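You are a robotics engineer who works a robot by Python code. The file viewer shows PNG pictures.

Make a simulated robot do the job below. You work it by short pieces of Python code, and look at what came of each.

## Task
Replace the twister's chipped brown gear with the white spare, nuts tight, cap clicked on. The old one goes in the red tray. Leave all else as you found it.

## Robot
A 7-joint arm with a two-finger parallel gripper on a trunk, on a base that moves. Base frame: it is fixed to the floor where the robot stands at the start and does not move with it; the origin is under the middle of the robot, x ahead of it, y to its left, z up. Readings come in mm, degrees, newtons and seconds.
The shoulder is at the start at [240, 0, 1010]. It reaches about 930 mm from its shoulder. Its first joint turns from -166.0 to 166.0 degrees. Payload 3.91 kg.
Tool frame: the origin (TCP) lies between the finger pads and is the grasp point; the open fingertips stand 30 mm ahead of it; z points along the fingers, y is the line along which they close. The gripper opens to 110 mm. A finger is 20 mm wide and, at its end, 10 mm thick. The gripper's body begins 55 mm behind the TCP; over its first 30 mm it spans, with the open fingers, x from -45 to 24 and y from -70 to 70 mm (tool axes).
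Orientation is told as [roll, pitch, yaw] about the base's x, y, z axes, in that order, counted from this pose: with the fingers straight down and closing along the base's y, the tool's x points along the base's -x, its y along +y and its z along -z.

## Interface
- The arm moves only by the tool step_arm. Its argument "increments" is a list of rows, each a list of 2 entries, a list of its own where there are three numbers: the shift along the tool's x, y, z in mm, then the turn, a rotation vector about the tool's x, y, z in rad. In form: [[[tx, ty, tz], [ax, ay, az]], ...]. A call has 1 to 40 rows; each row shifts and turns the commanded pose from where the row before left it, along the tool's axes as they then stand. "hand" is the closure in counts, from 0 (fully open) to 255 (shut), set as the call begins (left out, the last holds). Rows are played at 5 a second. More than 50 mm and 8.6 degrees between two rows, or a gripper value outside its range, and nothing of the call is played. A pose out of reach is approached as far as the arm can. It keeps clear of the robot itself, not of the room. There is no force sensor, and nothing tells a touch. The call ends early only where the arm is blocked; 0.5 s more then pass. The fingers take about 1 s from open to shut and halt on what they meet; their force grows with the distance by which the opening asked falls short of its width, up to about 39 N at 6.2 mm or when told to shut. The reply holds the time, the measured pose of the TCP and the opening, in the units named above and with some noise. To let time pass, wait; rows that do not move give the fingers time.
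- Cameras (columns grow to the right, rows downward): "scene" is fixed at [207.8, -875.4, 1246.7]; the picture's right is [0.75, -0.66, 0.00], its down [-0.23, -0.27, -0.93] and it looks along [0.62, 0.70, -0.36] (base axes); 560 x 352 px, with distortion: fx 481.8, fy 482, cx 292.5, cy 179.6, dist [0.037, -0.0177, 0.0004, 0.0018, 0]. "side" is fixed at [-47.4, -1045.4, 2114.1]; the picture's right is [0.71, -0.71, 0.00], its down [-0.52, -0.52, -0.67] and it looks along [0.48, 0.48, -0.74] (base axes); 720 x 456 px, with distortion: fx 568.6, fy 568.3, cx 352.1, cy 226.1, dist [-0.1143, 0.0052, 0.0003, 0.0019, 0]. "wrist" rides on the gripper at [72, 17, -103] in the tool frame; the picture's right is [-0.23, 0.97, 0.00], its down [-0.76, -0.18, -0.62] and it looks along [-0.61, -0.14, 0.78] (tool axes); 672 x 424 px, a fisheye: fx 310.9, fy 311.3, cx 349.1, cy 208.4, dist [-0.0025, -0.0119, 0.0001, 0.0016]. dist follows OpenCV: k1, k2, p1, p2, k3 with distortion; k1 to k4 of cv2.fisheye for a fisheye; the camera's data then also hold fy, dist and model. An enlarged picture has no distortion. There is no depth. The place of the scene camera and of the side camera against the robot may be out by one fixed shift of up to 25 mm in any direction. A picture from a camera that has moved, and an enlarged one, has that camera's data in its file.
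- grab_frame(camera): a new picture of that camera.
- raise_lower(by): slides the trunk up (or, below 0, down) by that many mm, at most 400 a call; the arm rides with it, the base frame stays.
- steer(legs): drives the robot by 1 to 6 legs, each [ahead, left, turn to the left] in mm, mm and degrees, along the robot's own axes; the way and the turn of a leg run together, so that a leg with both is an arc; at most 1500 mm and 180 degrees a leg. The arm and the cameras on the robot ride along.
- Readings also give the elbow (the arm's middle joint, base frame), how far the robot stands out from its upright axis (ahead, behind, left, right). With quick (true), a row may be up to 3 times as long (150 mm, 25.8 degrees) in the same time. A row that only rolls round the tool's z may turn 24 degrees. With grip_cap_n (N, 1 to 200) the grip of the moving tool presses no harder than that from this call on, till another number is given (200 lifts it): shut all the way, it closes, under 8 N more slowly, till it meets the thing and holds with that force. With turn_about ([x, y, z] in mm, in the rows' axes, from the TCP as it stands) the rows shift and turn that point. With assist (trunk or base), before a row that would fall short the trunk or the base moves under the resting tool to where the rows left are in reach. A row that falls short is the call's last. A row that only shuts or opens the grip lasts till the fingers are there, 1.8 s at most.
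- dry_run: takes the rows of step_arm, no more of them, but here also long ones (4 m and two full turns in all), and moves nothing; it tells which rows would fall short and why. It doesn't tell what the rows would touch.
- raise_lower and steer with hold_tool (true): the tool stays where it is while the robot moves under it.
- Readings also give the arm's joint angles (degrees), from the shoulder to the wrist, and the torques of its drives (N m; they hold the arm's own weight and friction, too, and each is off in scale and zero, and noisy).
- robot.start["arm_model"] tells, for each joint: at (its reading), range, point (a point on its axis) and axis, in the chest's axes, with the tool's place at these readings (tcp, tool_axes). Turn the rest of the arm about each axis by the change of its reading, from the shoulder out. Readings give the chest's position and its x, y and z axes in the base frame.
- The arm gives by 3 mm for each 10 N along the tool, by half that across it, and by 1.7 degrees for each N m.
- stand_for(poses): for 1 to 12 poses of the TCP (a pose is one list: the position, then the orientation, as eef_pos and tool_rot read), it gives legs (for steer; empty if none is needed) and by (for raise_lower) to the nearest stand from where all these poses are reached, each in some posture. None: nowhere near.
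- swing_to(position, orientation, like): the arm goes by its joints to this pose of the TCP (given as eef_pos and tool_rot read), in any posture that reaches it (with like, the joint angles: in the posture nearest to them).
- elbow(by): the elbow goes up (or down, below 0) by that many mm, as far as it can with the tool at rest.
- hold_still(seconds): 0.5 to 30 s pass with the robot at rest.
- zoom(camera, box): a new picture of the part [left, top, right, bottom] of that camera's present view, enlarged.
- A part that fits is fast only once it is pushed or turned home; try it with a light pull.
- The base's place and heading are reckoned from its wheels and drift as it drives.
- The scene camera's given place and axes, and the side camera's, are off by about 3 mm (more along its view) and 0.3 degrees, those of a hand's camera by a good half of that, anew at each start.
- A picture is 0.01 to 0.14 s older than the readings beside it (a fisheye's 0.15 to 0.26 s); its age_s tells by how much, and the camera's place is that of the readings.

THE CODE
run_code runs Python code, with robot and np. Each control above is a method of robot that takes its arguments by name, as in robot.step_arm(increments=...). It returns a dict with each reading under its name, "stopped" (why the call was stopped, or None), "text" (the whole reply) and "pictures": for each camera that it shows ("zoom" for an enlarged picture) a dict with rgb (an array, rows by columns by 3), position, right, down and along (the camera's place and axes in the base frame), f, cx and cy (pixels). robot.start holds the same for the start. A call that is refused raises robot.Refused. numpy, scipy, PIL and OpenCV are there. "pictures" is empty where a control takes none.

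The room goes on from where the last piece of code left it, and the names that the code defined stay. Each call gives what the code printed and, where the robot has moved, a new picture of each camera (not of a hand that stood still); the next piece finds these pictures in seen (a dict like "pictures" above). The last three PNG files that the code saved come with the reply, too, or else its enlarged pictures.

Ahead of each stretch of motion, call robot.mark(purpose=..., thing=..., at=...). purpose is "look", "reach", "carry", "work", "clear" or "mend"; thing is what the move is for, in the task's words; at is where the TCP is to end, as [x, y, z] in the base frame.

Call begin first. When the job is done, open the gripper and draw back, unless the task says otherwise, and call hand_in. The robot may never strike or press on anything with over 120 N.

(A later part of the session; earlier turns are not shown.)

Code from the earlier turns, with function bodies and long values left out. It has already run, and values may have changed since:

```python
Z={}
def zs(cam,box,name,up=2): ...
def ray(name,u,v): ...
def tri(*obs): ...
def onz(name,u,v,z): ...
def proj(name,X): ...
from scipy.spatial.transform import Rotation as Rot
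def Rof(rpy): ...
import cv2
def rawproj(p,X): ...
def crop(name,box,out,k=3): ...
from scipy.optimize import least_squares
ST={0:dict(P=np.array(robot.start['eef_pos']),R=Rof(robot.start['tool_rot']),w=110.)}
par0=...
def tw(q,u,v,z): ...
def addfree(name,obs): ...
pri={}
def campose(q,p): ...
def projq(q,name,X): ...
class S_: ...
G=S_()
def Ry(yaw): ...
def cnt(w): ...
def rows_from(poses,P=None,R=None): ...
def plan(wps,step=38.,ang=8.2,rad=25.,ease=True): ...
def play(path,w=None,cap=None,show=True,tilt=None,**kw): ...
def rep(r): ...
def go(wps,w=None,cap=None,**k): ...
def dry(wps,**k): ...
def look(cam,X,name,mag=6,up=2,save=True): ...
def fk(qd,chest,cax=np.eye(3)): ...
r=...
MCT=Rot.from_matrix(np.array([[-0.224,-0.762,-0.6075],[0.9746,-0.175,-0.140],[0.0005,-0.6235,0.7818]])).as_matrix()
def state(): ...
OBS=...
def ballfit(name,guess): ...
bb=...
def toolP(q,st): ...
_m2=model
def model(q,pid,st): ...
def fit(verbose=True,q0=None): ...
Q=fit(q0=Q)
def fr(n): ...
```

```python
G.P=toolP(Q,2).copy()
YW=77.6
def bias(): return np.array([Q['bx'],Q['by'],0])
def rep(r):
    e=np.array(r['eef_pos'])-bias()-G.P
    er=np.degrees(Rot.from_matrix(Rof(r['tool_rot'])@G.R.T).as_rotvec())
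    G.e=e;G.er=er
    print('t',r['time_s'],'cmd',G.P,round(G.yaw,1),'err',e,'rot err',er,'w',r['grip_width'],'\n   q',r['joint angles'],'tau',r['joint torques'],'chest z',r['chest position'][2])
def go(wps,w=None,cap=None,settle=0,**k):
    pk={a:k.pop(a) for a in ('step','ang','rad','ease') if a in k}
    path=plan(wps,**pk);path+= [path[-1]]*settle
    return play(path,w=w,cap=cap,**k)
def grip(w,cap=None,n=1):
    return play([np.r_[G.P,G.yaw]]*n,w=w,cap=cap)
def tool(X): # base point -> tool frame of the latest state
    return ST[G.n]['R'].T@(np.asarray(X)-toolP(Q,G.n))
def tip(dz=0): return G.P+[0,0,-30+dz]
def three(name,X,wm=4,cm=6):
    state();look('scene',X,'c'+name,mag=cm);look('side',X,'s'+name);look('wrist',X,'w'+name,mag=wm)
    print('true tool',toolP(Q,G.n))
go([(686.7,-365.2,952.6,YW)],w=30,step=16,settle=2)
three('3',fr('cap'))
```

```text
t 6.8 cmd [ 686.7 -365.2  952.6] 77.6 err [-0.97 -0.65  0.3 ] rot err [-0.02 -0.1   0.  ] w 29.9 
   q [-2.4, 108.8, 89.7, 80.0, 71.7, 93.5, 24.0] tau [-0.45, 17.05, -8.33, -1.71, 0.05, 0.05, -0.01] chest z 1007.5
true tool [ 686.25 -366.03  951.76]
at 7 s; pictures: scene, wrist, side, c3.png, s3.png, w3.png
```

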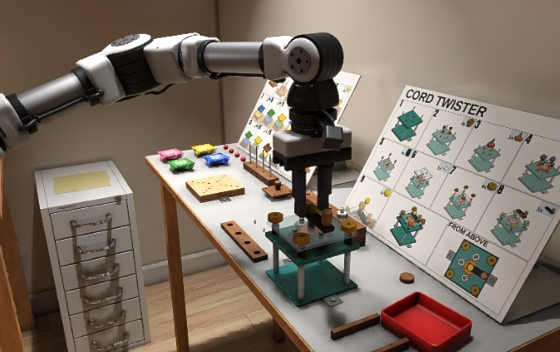

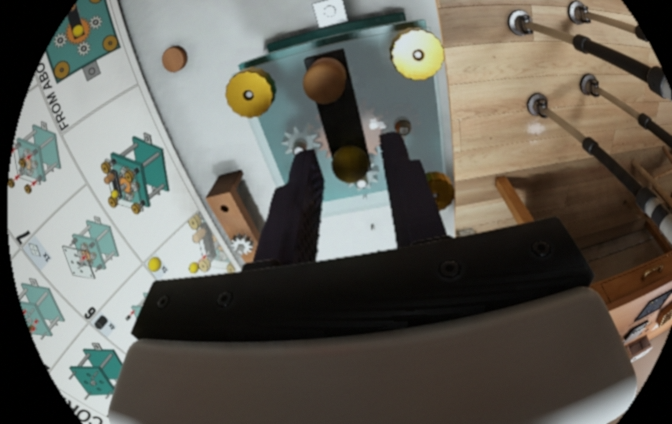

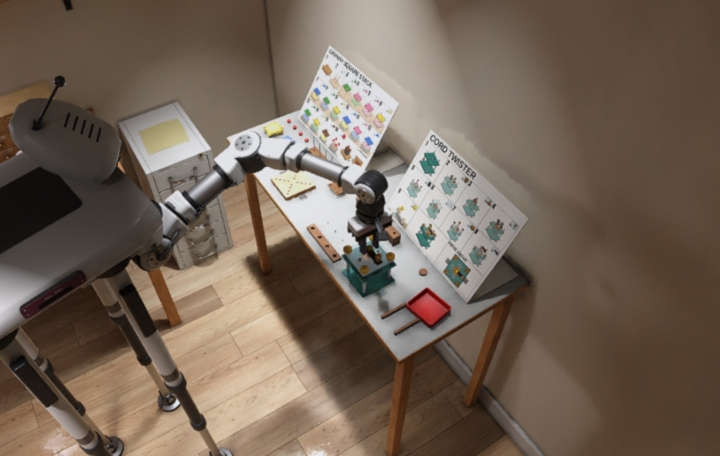

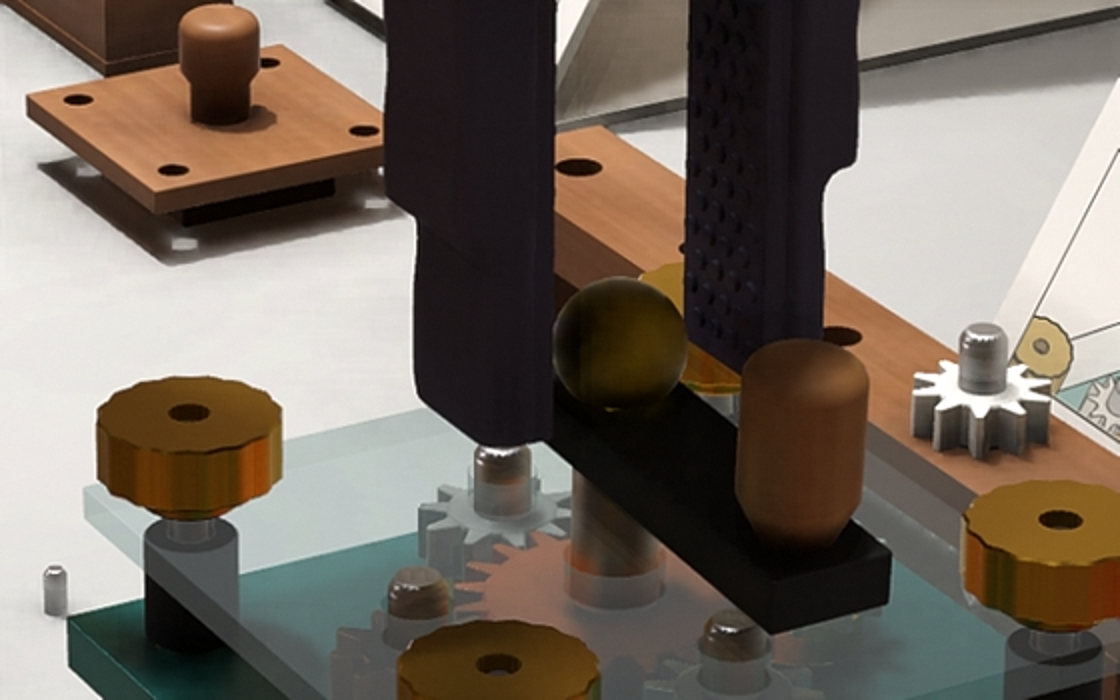

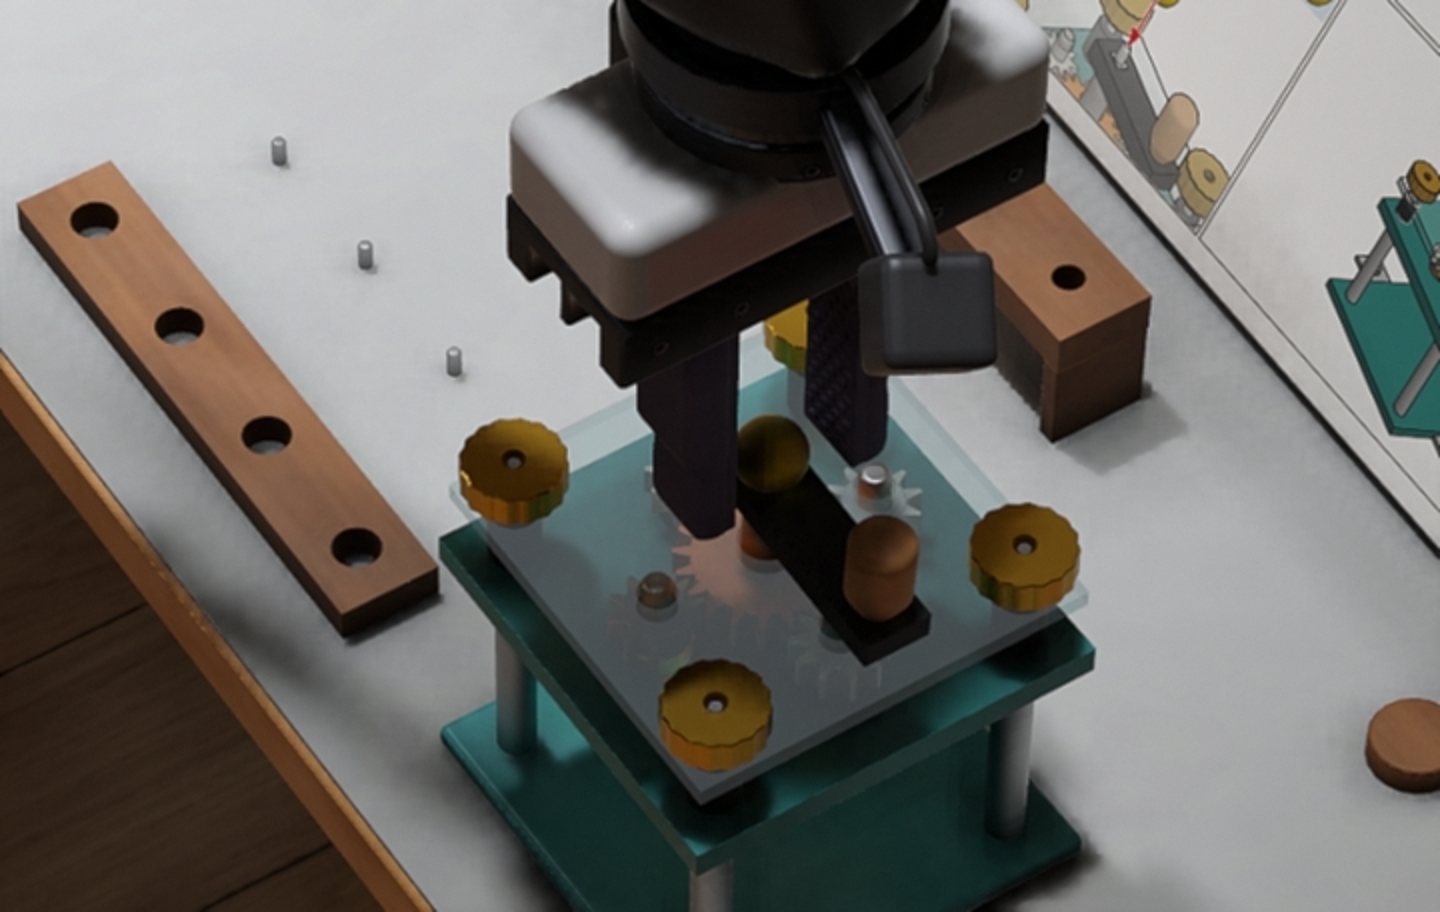

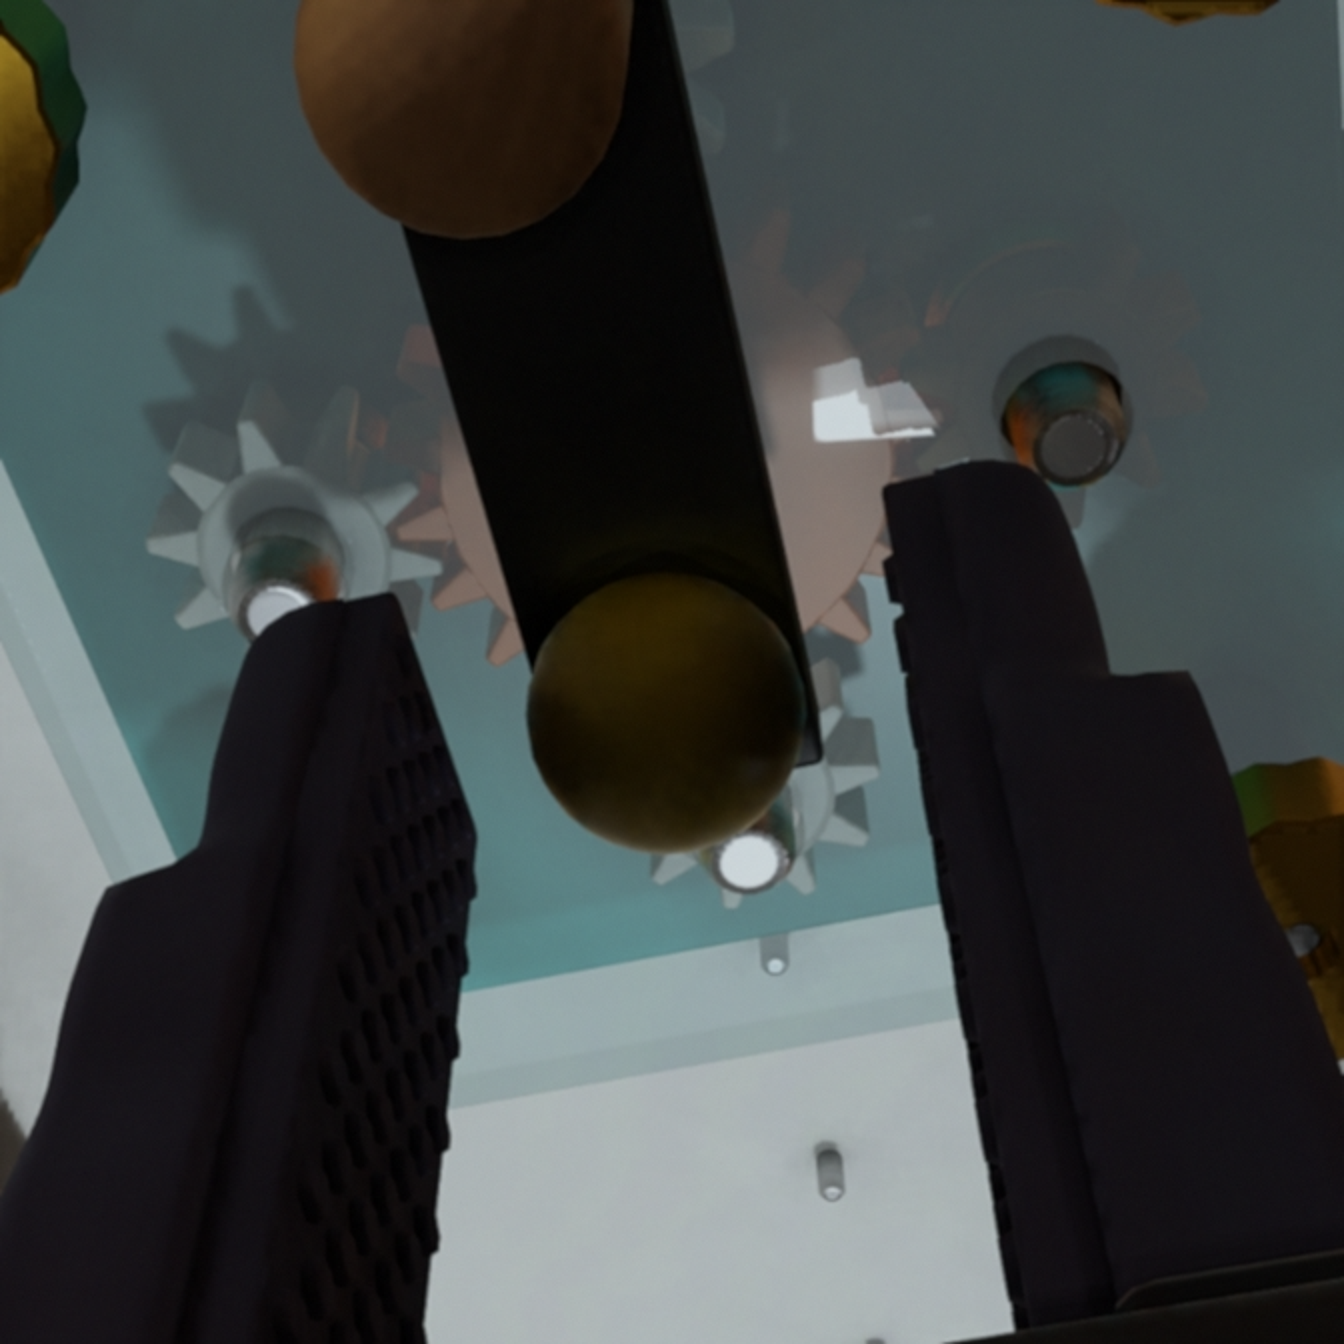

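```python
look('wrist',(687,-400,910),'w3n',mag=2.4)
for pid,ob in [('gear:L',(748,861)),('gear:N',(1073,446)),('free:cap',(666,712)),('free:pin3',(832,1192)),('tip:1:1',(884,487)),('tip:1:-1',(397,593)),('tip:-1:-1',(477,835))]:
    print(pid,projq(Q,'w3',model(Q,pid,G.n)),ob)
for pid in ['nut:NR','nut:FR','free:tabc','free:tabd','free:rack5','plt:NR','plt:FR']: print(pid,projq(Q,'w3n',model(Q,pid,G.n)))
print(projq(Q,'c3',model(Q,'tip:1:1',G.n)),projq(Q,'s3',model(Q,'tip:1:1',G.n)),projq(Q,'s3',model(Q,'tip:1:-1',G.n)))
print(fk(G.r['joint angles'],G.r['chest position'],G.r['chest axes']),G.r['eef_pos'],G.r['robot x, y, heading'],G.r['chest position'])
```

```text
gear:L [749.23 875.67] (748, 861)
gear:N [1073.5   462.67] (1073, 446)
free:cap [668.19 733.2 ] (666, 712)
free:pin3 [ 831.42 1201.11] (832, 1192)
tip:1:1 [879.76 487.71] (884, 487)
tip:1:-1 [396.58 590.53] (397, 593)
tip:-1:-1 [478.59 835.22] (477, 835)
nut:NR [1131.03  437.75]
nut:FR [455.5 607.7]
free:tabc [817.22 139.29]
free:tabd [693.88 174.14]
free:rack5 [ 376.23 1048.56]
plt:NR [1173.08  251.91]
plt:FR [397.65 463.96]
[554.52 441.46] [736.35 530.21] [851.94 472.38]
[ 688.56 -365.56  951.8 ] [688.1, -366.4, 952.9] [0.8, 0.3, -0.1] [140.1, -0.5, 1007.5]
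at 7 s; pictures: w3n.png
```

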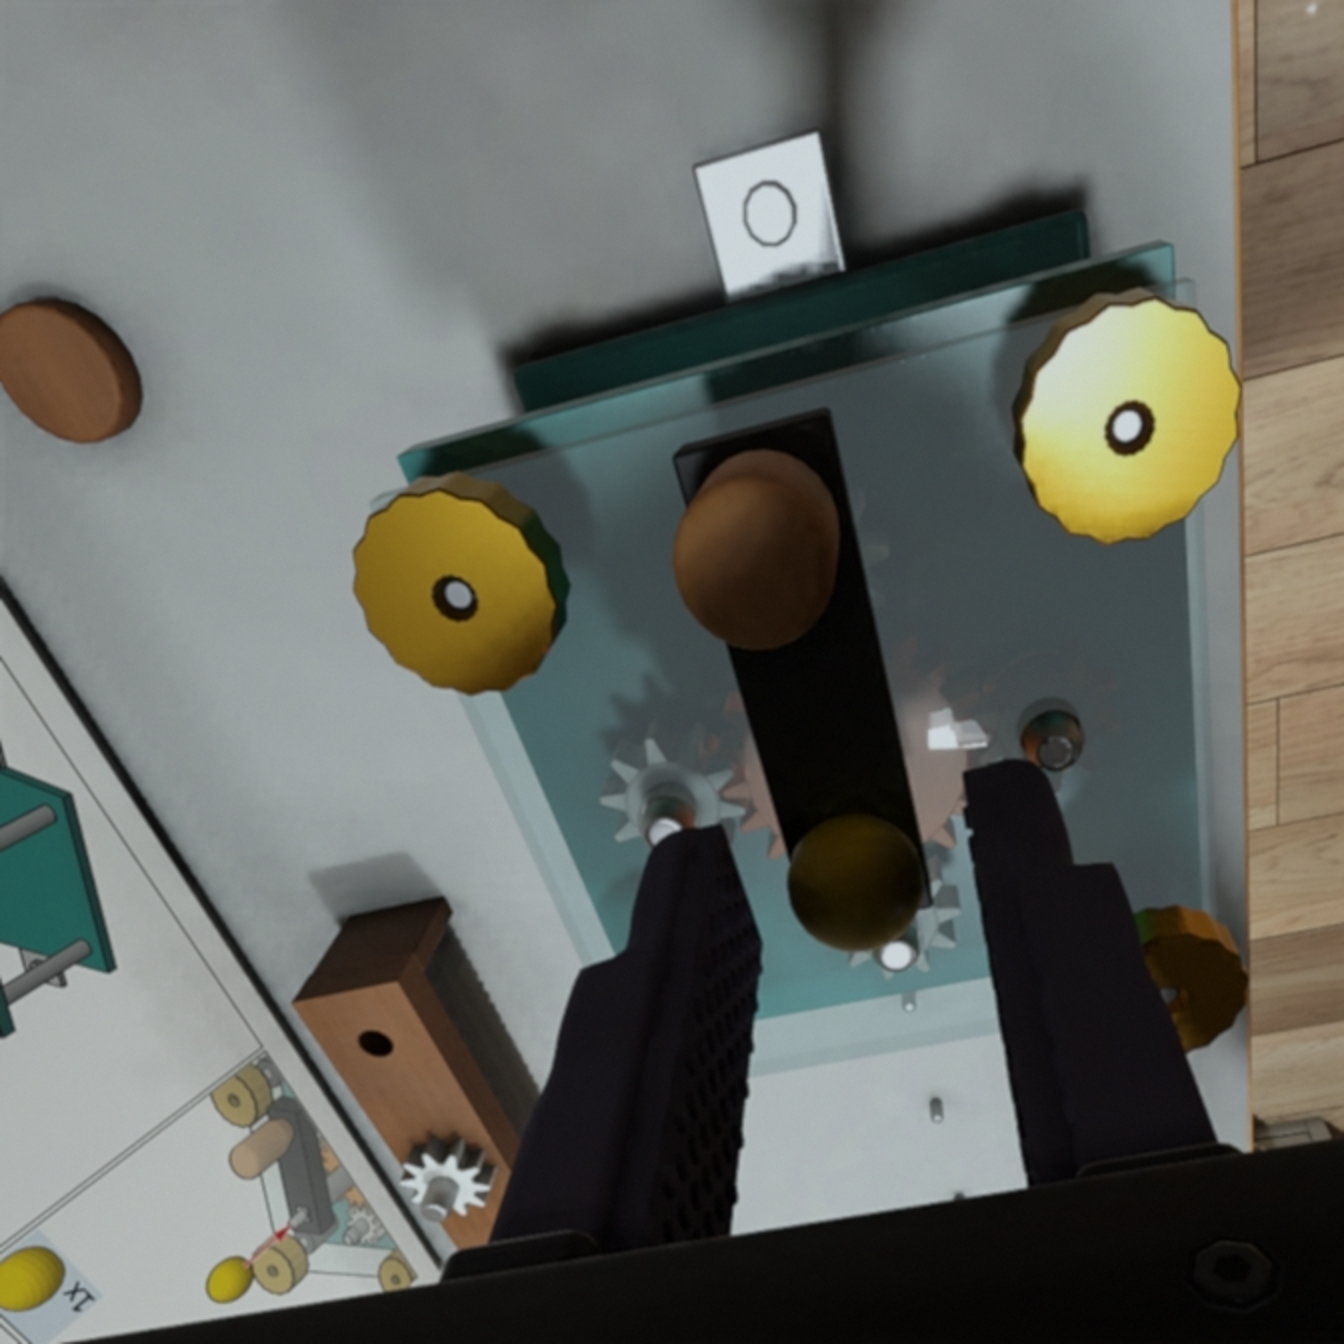

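```python
ST[0].update(Pc=np.array([539.2,-54.4,1080.5])+[-1.28,-.42,-1.18],Rc=Ry(0),sc=1.)
ST[1].update(Pc=np.array([688.72,-364.42,993.82]),sc=1.);ST[2]['Pc']=np.array([688.72,-364.42,993.82])
for k in('cgx','cgy','bx','by'): par0.pop(k)
par0.update(ox=0.,oy=0.,oz=0.,cg0=72.,cg1=17.,cg2=-103.)
def bias(): return np.zeros(3)
def spose(q,st):
    S=ST[st]
    if f'P{st}_0' not in q: return S['Pc']+[q['ox'],q['oy'],q['oz']],S['Rc']
    return S['Pc']+[q[f'P{st}_{i}'] for i in range(3)],cv2.Rodrigues(np.radians([q[f'P{st}_{i}'] for i in range(3,6)]))[0]@S['Rc']
def toolP(q,st): return spose(q,st)[0]
def campose(q,p):
    c=p['cam']
    t=np.array([q[f'{c}_t{i}'] for i in range(3)]);dR=cv2.Rodrigues(np.radians([q[f'{c}_r{i}'] for i in range(3)]))[0]
    if c=='wrist':
        P,R=spose(q,p['st']);return P+R@(np.array([72,17,-103.])+MCT@t),R@MCT@dR
    M=np.array([p['right'],p['down'],p['along']],float).T
    return np.array(p['position'],float)+M@t+np.array([q[f'sh{i}'] for i in range(3)]),M@dR
def model(q,pid,st):
    if pid.startswith('tip'):
        r=pid.split(':')[1:];P,R=spose(q,st)
        return P+R@np.array([float(r[0])*q['tipx'],float(r[1])*(ST[st]['w']/2+q['tipy']),q['tipz']])
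    return _m2(q,pid,st)
def rv(A): return np.degrees(cv2.Rodrigues(A)[0].ravel())
def fit(verbose=True,q0=None):
    sts=sorted({Z[o[0]]['st'] for o in OBS if Z[o[0]]['cam']=='wrist' or o[3].startswith('tip')})
    for st in sts:
        for i in range(6): par0.setdefault(f'P{st}_{i}',0.)
    keys=list(par0);q0=q0 or {}
    def res(x):
        q=dict(zip(keys,x));o=[];cp={}
        for n,u,v,pid in OBS:
            p=Z[n];k=(p['cam'],p['st'] if p['cam']=='wrist' else 0)
            if k not in cp: cp[k]=campose(q,p)
            C,M=cp[k];r=(model(q,pid,p['st'])-C)@M;up=p['up']
            sg=up*.6*(2.5 if pid.startswith('tip') else 1)*(1.5 if n in('w0','w_f0','c1','s1') else 1)
            o+=[((p['cx']+p['f']*r[0]/r[2]+.5)*up-.5-u)/sg,((p['cy']+p['f']*r[1]/r[2]+.5)*up-.5-v)/sg]
        cg=np.array([q['cg0'],q['cg1'],q['cg2']])
        for st in sts:
            S=ST[st];P,R=spose(q,st)
            o+=list((P-S['P'])/.8)+list((P+R@cg-S['C'])/.8)+list((P-S['Pc']-[q['ox'],q['oy'],q['oz']])/S.get('sc',.4))
            o+=list(rv(R@S['Rc'].T)/.15)+list(rv(R@S['R'].T)/.15)
        o+=[q[k]/s for k,s in pri.items()]+[(q['tipx']-9.8)/.4,(q['tipz']-30)/.3,(q['tipy']-.5)/.5]+list((cg-[72,17,-103])/.3)
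        return np.array(o)
    s=least_squares(res,[q0.get(k,par0[k]) for k in keys],loss='soft_l1',f_scale=1.5,x_scale='jac',ftol=1e-5)
    q=dict(zip(keys,s.x))
    if verbose:
        print({k:round(float(v),2) for k,v in q.items() if k[0]!='P'})
        for st in sts: print(st,'pose-cmd',np.array([q[f'P{st}_{i}'] for i in range(6)]),'read-pose',ST[st]['P']-toolP(q,st))
        r=s.fun
        for i,o in enumerate(OBS):
            if np.hypot(*r[2*i:2*i+2])>2.5: print(o,r[2*i:2*i+2])
    return q
OBS+=[('w3',748,861,'gear:L'),('w3',1073,446,'gear:N'),('w3',666,712,'free:cap'),('w3',832,1192,'free:pin3'),
('w3',884,487,'tip:1:1'),('w3',397,593,'tip:1:-1'),('w3',477,835,'tip:-1:-1'),
('w3n',1129,427,'nut:NR'),('w3n',455,597,'nut:FR'),('w3n',818,131,'free:tabc'),('w3n',693,166,'free:tabd'),('w3n',375,1043,'free:rack5'),
('w3n',1172,243,'plt:NR'),('w3n',397,456,'plt:FR'),('w3n',399,980,'free:rackc'),('w3n',432,1211,'free:spare'),('w3n',1194,281,'lidt:NR'),
('c3',552,438,'tip:1:1'),('s3',736,528,'tip:1:1'),('s3',851,469,'tip:1:-1')]
import time;t=time.time();Q=fit(q0=Q);print(time.time()-t)
print(tool(fr('cap')))
```

```text
{'cx': 688.36, 'cy': -365.34, 'yaw': -12.36, 's': 42.06, 'znut': 910.51, 'lid': 52.94, 'zlt': 897.27, 'zlb': 892.64, 'pl': 54.93, 'zpt': 876.94, 'zpb': 869.71, 'g': 29.95, 'zg': 901.31, 'zct': 921.84, 'zcb': 914.75, 'cw': 8.84, 'c0': 9.05, 'c1': 52.58, 'cyaw': -0.22, 'tipx': 9.67, 'tipz': 30.0, 'hole4_x': 668.27, 'hole4_y': -247.14, 'hole4_z': 809.37, 'hole3_x': 677.65, 'hole3_y': -204.78, 'hole3_z': 809.19, 'hole2_x': 686.82, 'hole2_y': -162.79, 'hole2_z': 809.18, 'puck_x': 808.44, 'puck_y': -469.05, 'puck_z': 807.5, 'rail1a_x': 609.38, 'rail1a_y': -494.3, 'rail1a_z': 811.81, 'rail1b_x': 687.38, 'rail1b_y': -505.72, 'rail1b_z': 813.17, 'rail2b_x': 675.41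, 'rail2b_y': -564.04, 'rail2b_z': 812.63, 'rail1bot_x': 609.36, 'rail1bot_y': -495.28, 'rail1bot_z': 799.71, 'strip_corner_x': 650.86, 'strip_corner_y': -260.3, 'strip_corner_z': 809.56, 'scene_t0': -0.54, 'scene_r0': 0.17, 'scene_t1': 1.44, 'scene_r1': -0.08, 'scene_t2': 3.84, 'scene_r2': 0.04, 'side_t0': 0.48, 'side_r0': -0.17, 'side_t1': -0.06, 'side_r1': -0.12, 'side_t2': -3.0, 'side_r2': 0.08, 'sh0': 4.14, 'wrist_t0': -1.06, 'wrist_r0': 0.01, 'sh1': 9.95, 'wrist_t1': -0.83, 'wrist_r1': -0.08, 'sh2': -7.7, 'wrist_t2': -0.8, 'wrist_r2': 0.11, 'tipy': 0.91, 'lidv': 52.92, 'ctilt': -3.5, 'rack5_x': 837.46, 'rack5_y': -327.99, 'rack5_z': 838.75, 'rackc_x': 821.21, 'rackc_y': -339.65, 'rackc_z': 836.65, 'pin3_x': 731.01, 'pin3_y': -217.25, 'pin3_z': 807.38, 'pin2_x': 740.72, 'pin2_y': -174.28, 'pin2_z': 805.97, 'tabc_x': 660.87, 'tabc_y': -438.4, 'tabc_z': 801.19, 'tabd_x': 682.97, 'tabd_y': -443.57, 'tabd_z': 801.75, 'spare_x': 845.94, 'spare_y': -286.31, 'spare_z': 857.13, 'pin1_x': 750.06, 'pin1_y': -132.53, 'pin1_z': 806.07, 'cap_x': 688.04, 'cap_y': -366.12, 'cap_z': 928.63, 'ox': 1.45, 'oy': -0.52, 'oz': -0.06, 'cg0': 72.14, 'cg1': 17.11, 'cg2': -102.95}
0 pose-cmd [ 1.25 -0.05  0.72  0.04 -0.   -0.11] read-pose [ 0.53  0.97 -0.14]
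1 pose-cmd [ 1.96 -0.66 -0.43  0.08 -0.09  0.  ] read-pose [ 0.52 -0.12  0.01]
2 pose-cmd [ 1.57 -0.5  -0.15  0.04 -0.07  0.  ] read-pose [ 0.81 -0.08  0.13]
3 pose-cmd [ 1.28 -0.57 -0.02  0.09 -0.03  0.02] read-pose [ 0.12 -0.63  0.32]
11.257344961166382
[ 0.38 -0.13 23.95]
at 7 s; pictures: none, as the robot has not moved
```

```python
def rebase():
    o=np.array([Q['ox'],Q['oy'],Q['oz']]);G.P=G.P+o
    for st,S in ST.items():
        S['Pc']=S['Pc']+o
        if f'P{st}_0' in Q:
            for i in range(3): Q[f'P{st}_{i}']-=o[i]
    Q['ox']=Q['oy']=Q['oz']=0.
rebase();print(G.P)
CAPG=G.P.copy()
robot.mark(purpose='work',thing='yellow cap',at=list(G.P+[0,0,25]))
grip(0,cap=30)
go([(*(G.P+[0,0,3]),YW)],step=2,settle=2)
three('4',fr('cap'))
```

```text
[ 688.15 -365.72  952.54]
t 8.1 cmd [ 688.15 -365.72  952.54] 77.6 err [-0.05 -0.68  0.26] rot err [-0.02 -0.1   0.  ] w 16.3 
   q [-2.4, 108.8, 89.7, 80.1, 71.7, 93.5, 24.0] tau [-0.59, 17.54, -8.41, -1.77, 0.01, 0.05, 0.01] chest z 1007.5
t 9.6 cmd [ 688.15 -365.72  955.54] 77.6 err [-0.05  0.12 -2.94] rot err [-0.02 -0.1   0.  ] w 15.9 
   q [-2.4, 108.9, 89.6, 80.0, 71.6, 93.6, 24.1] tau [-0.49, 19.47, -10.42, -2.84, 0.24, -0.11, 0.03] chest z 1007.4
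true tool [ 688.15 -365.72  955.54]
at 10 s; pictures: scene, wrist, side, c4.png, s4.png, w4.png
```

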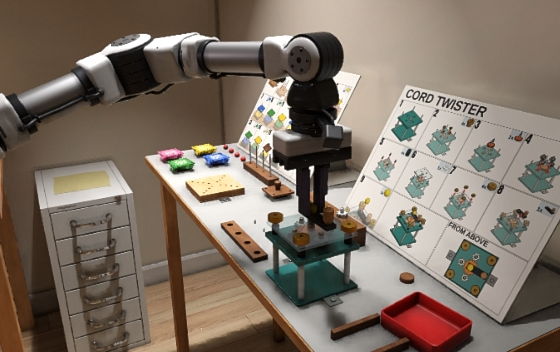

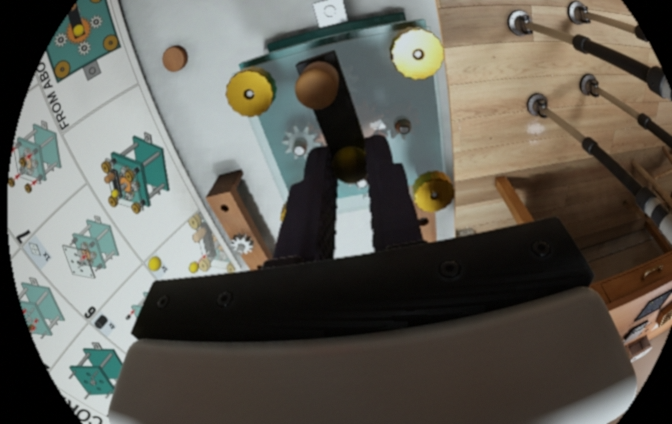

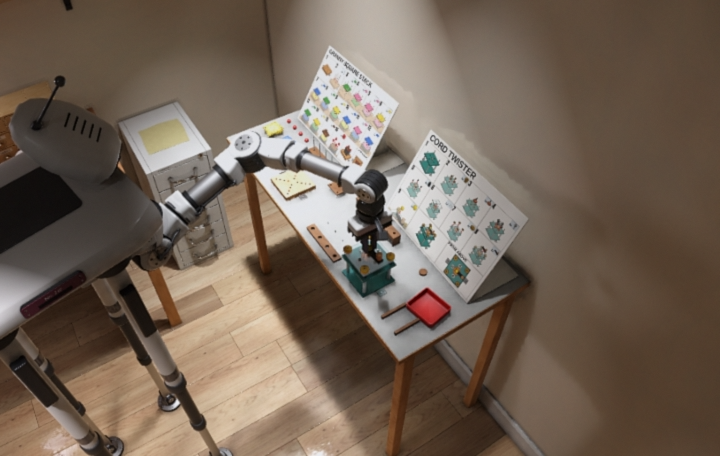

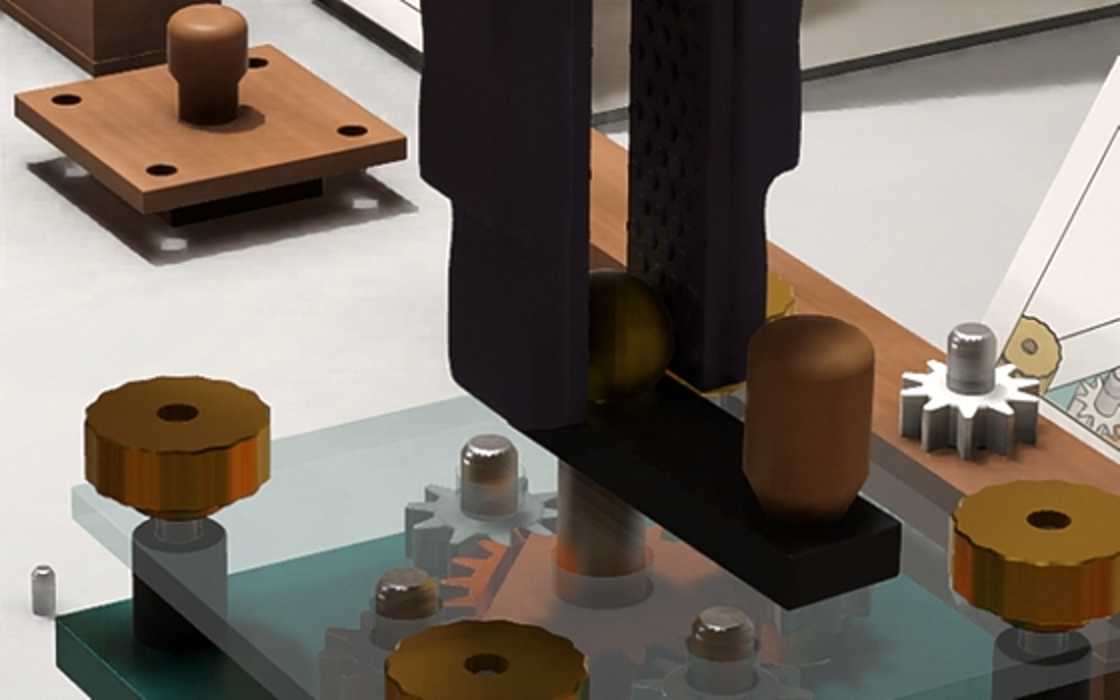

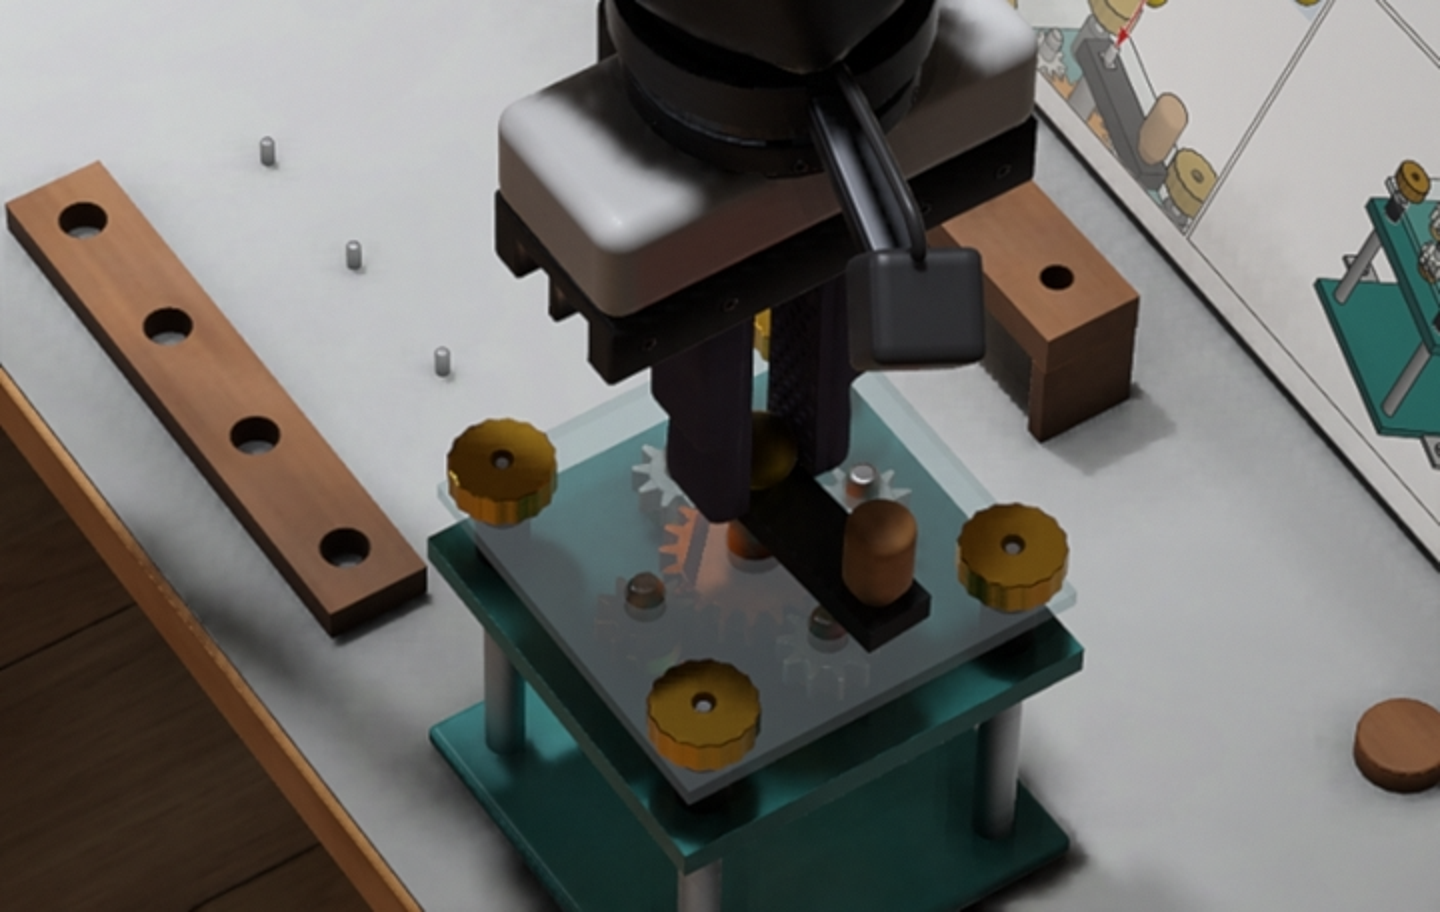

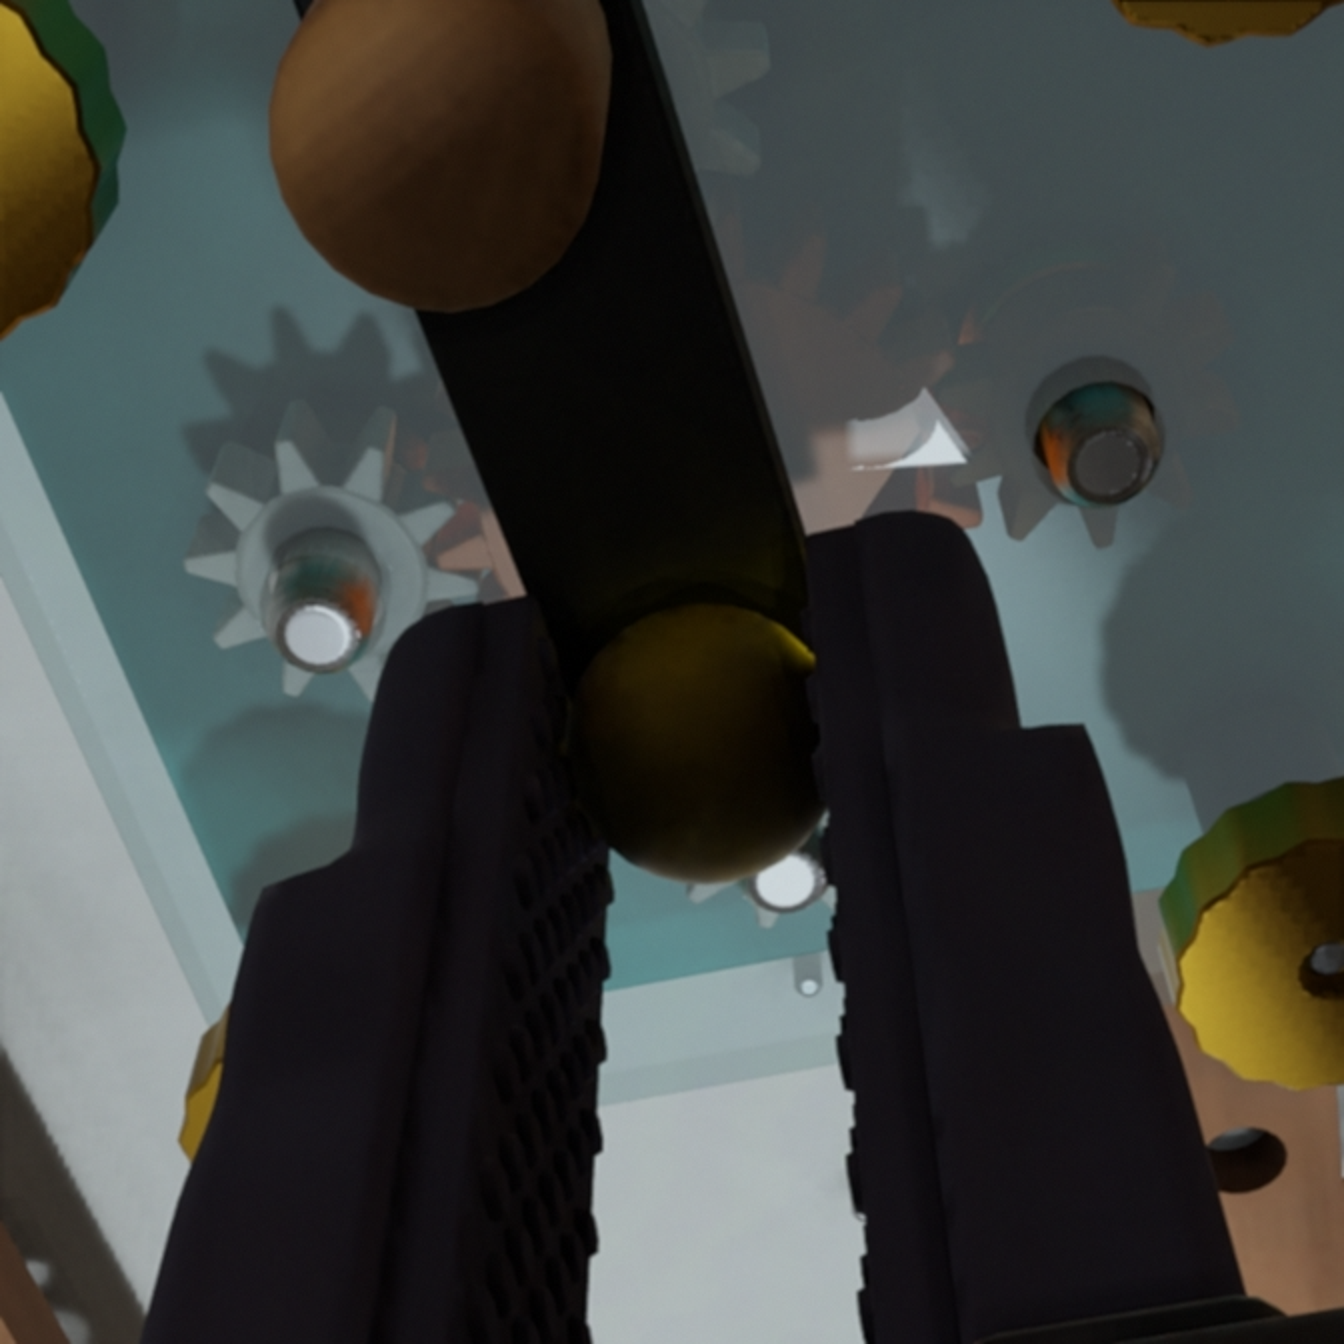

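```python
go([(*(CAPG+[0,0,8]),YW)],step=2,settle=1)
if G.e[2]>-2:
    go([(*(CAPG+[0,0,28]),YW)],step=10,settle=2)
three('5',fr('cap')+[0,0,10])
```

```text
t 11.1 cmd [ 688.15 -365.72  960.54] 77.6 err [ 1.05  0.82 -0.14] rot err [-0.02 -0.1   0.  ] w 15.9 
   q [-2.2, 109.3, 89.3, 79.4, 71.3, 94.2, 24.3] tau [-0.64, 16.96, -8.3, -1.82, 0.02, 0.07, 0.03] chest z 1007.5
t 12.6 cmd [ 688.15 -365.72  980.54] 77.6 err [-0.35  0.22 -0.04] rot err [-0.02 -0.1   0.  ] w 15.9 
   q [-1.8, 110.7, 88.3, 77.9, 70.2, 95.9, 24.9] tau [-0.54, 17.68, -8.19, -2.04, 0.05, 0.07, 0.02] chest z 1007.5
true tool [ 688.15 -365.72  980.54]
at 13 s; pictures: scene, wrist, side, c5.png, s5.png, w5.png
```

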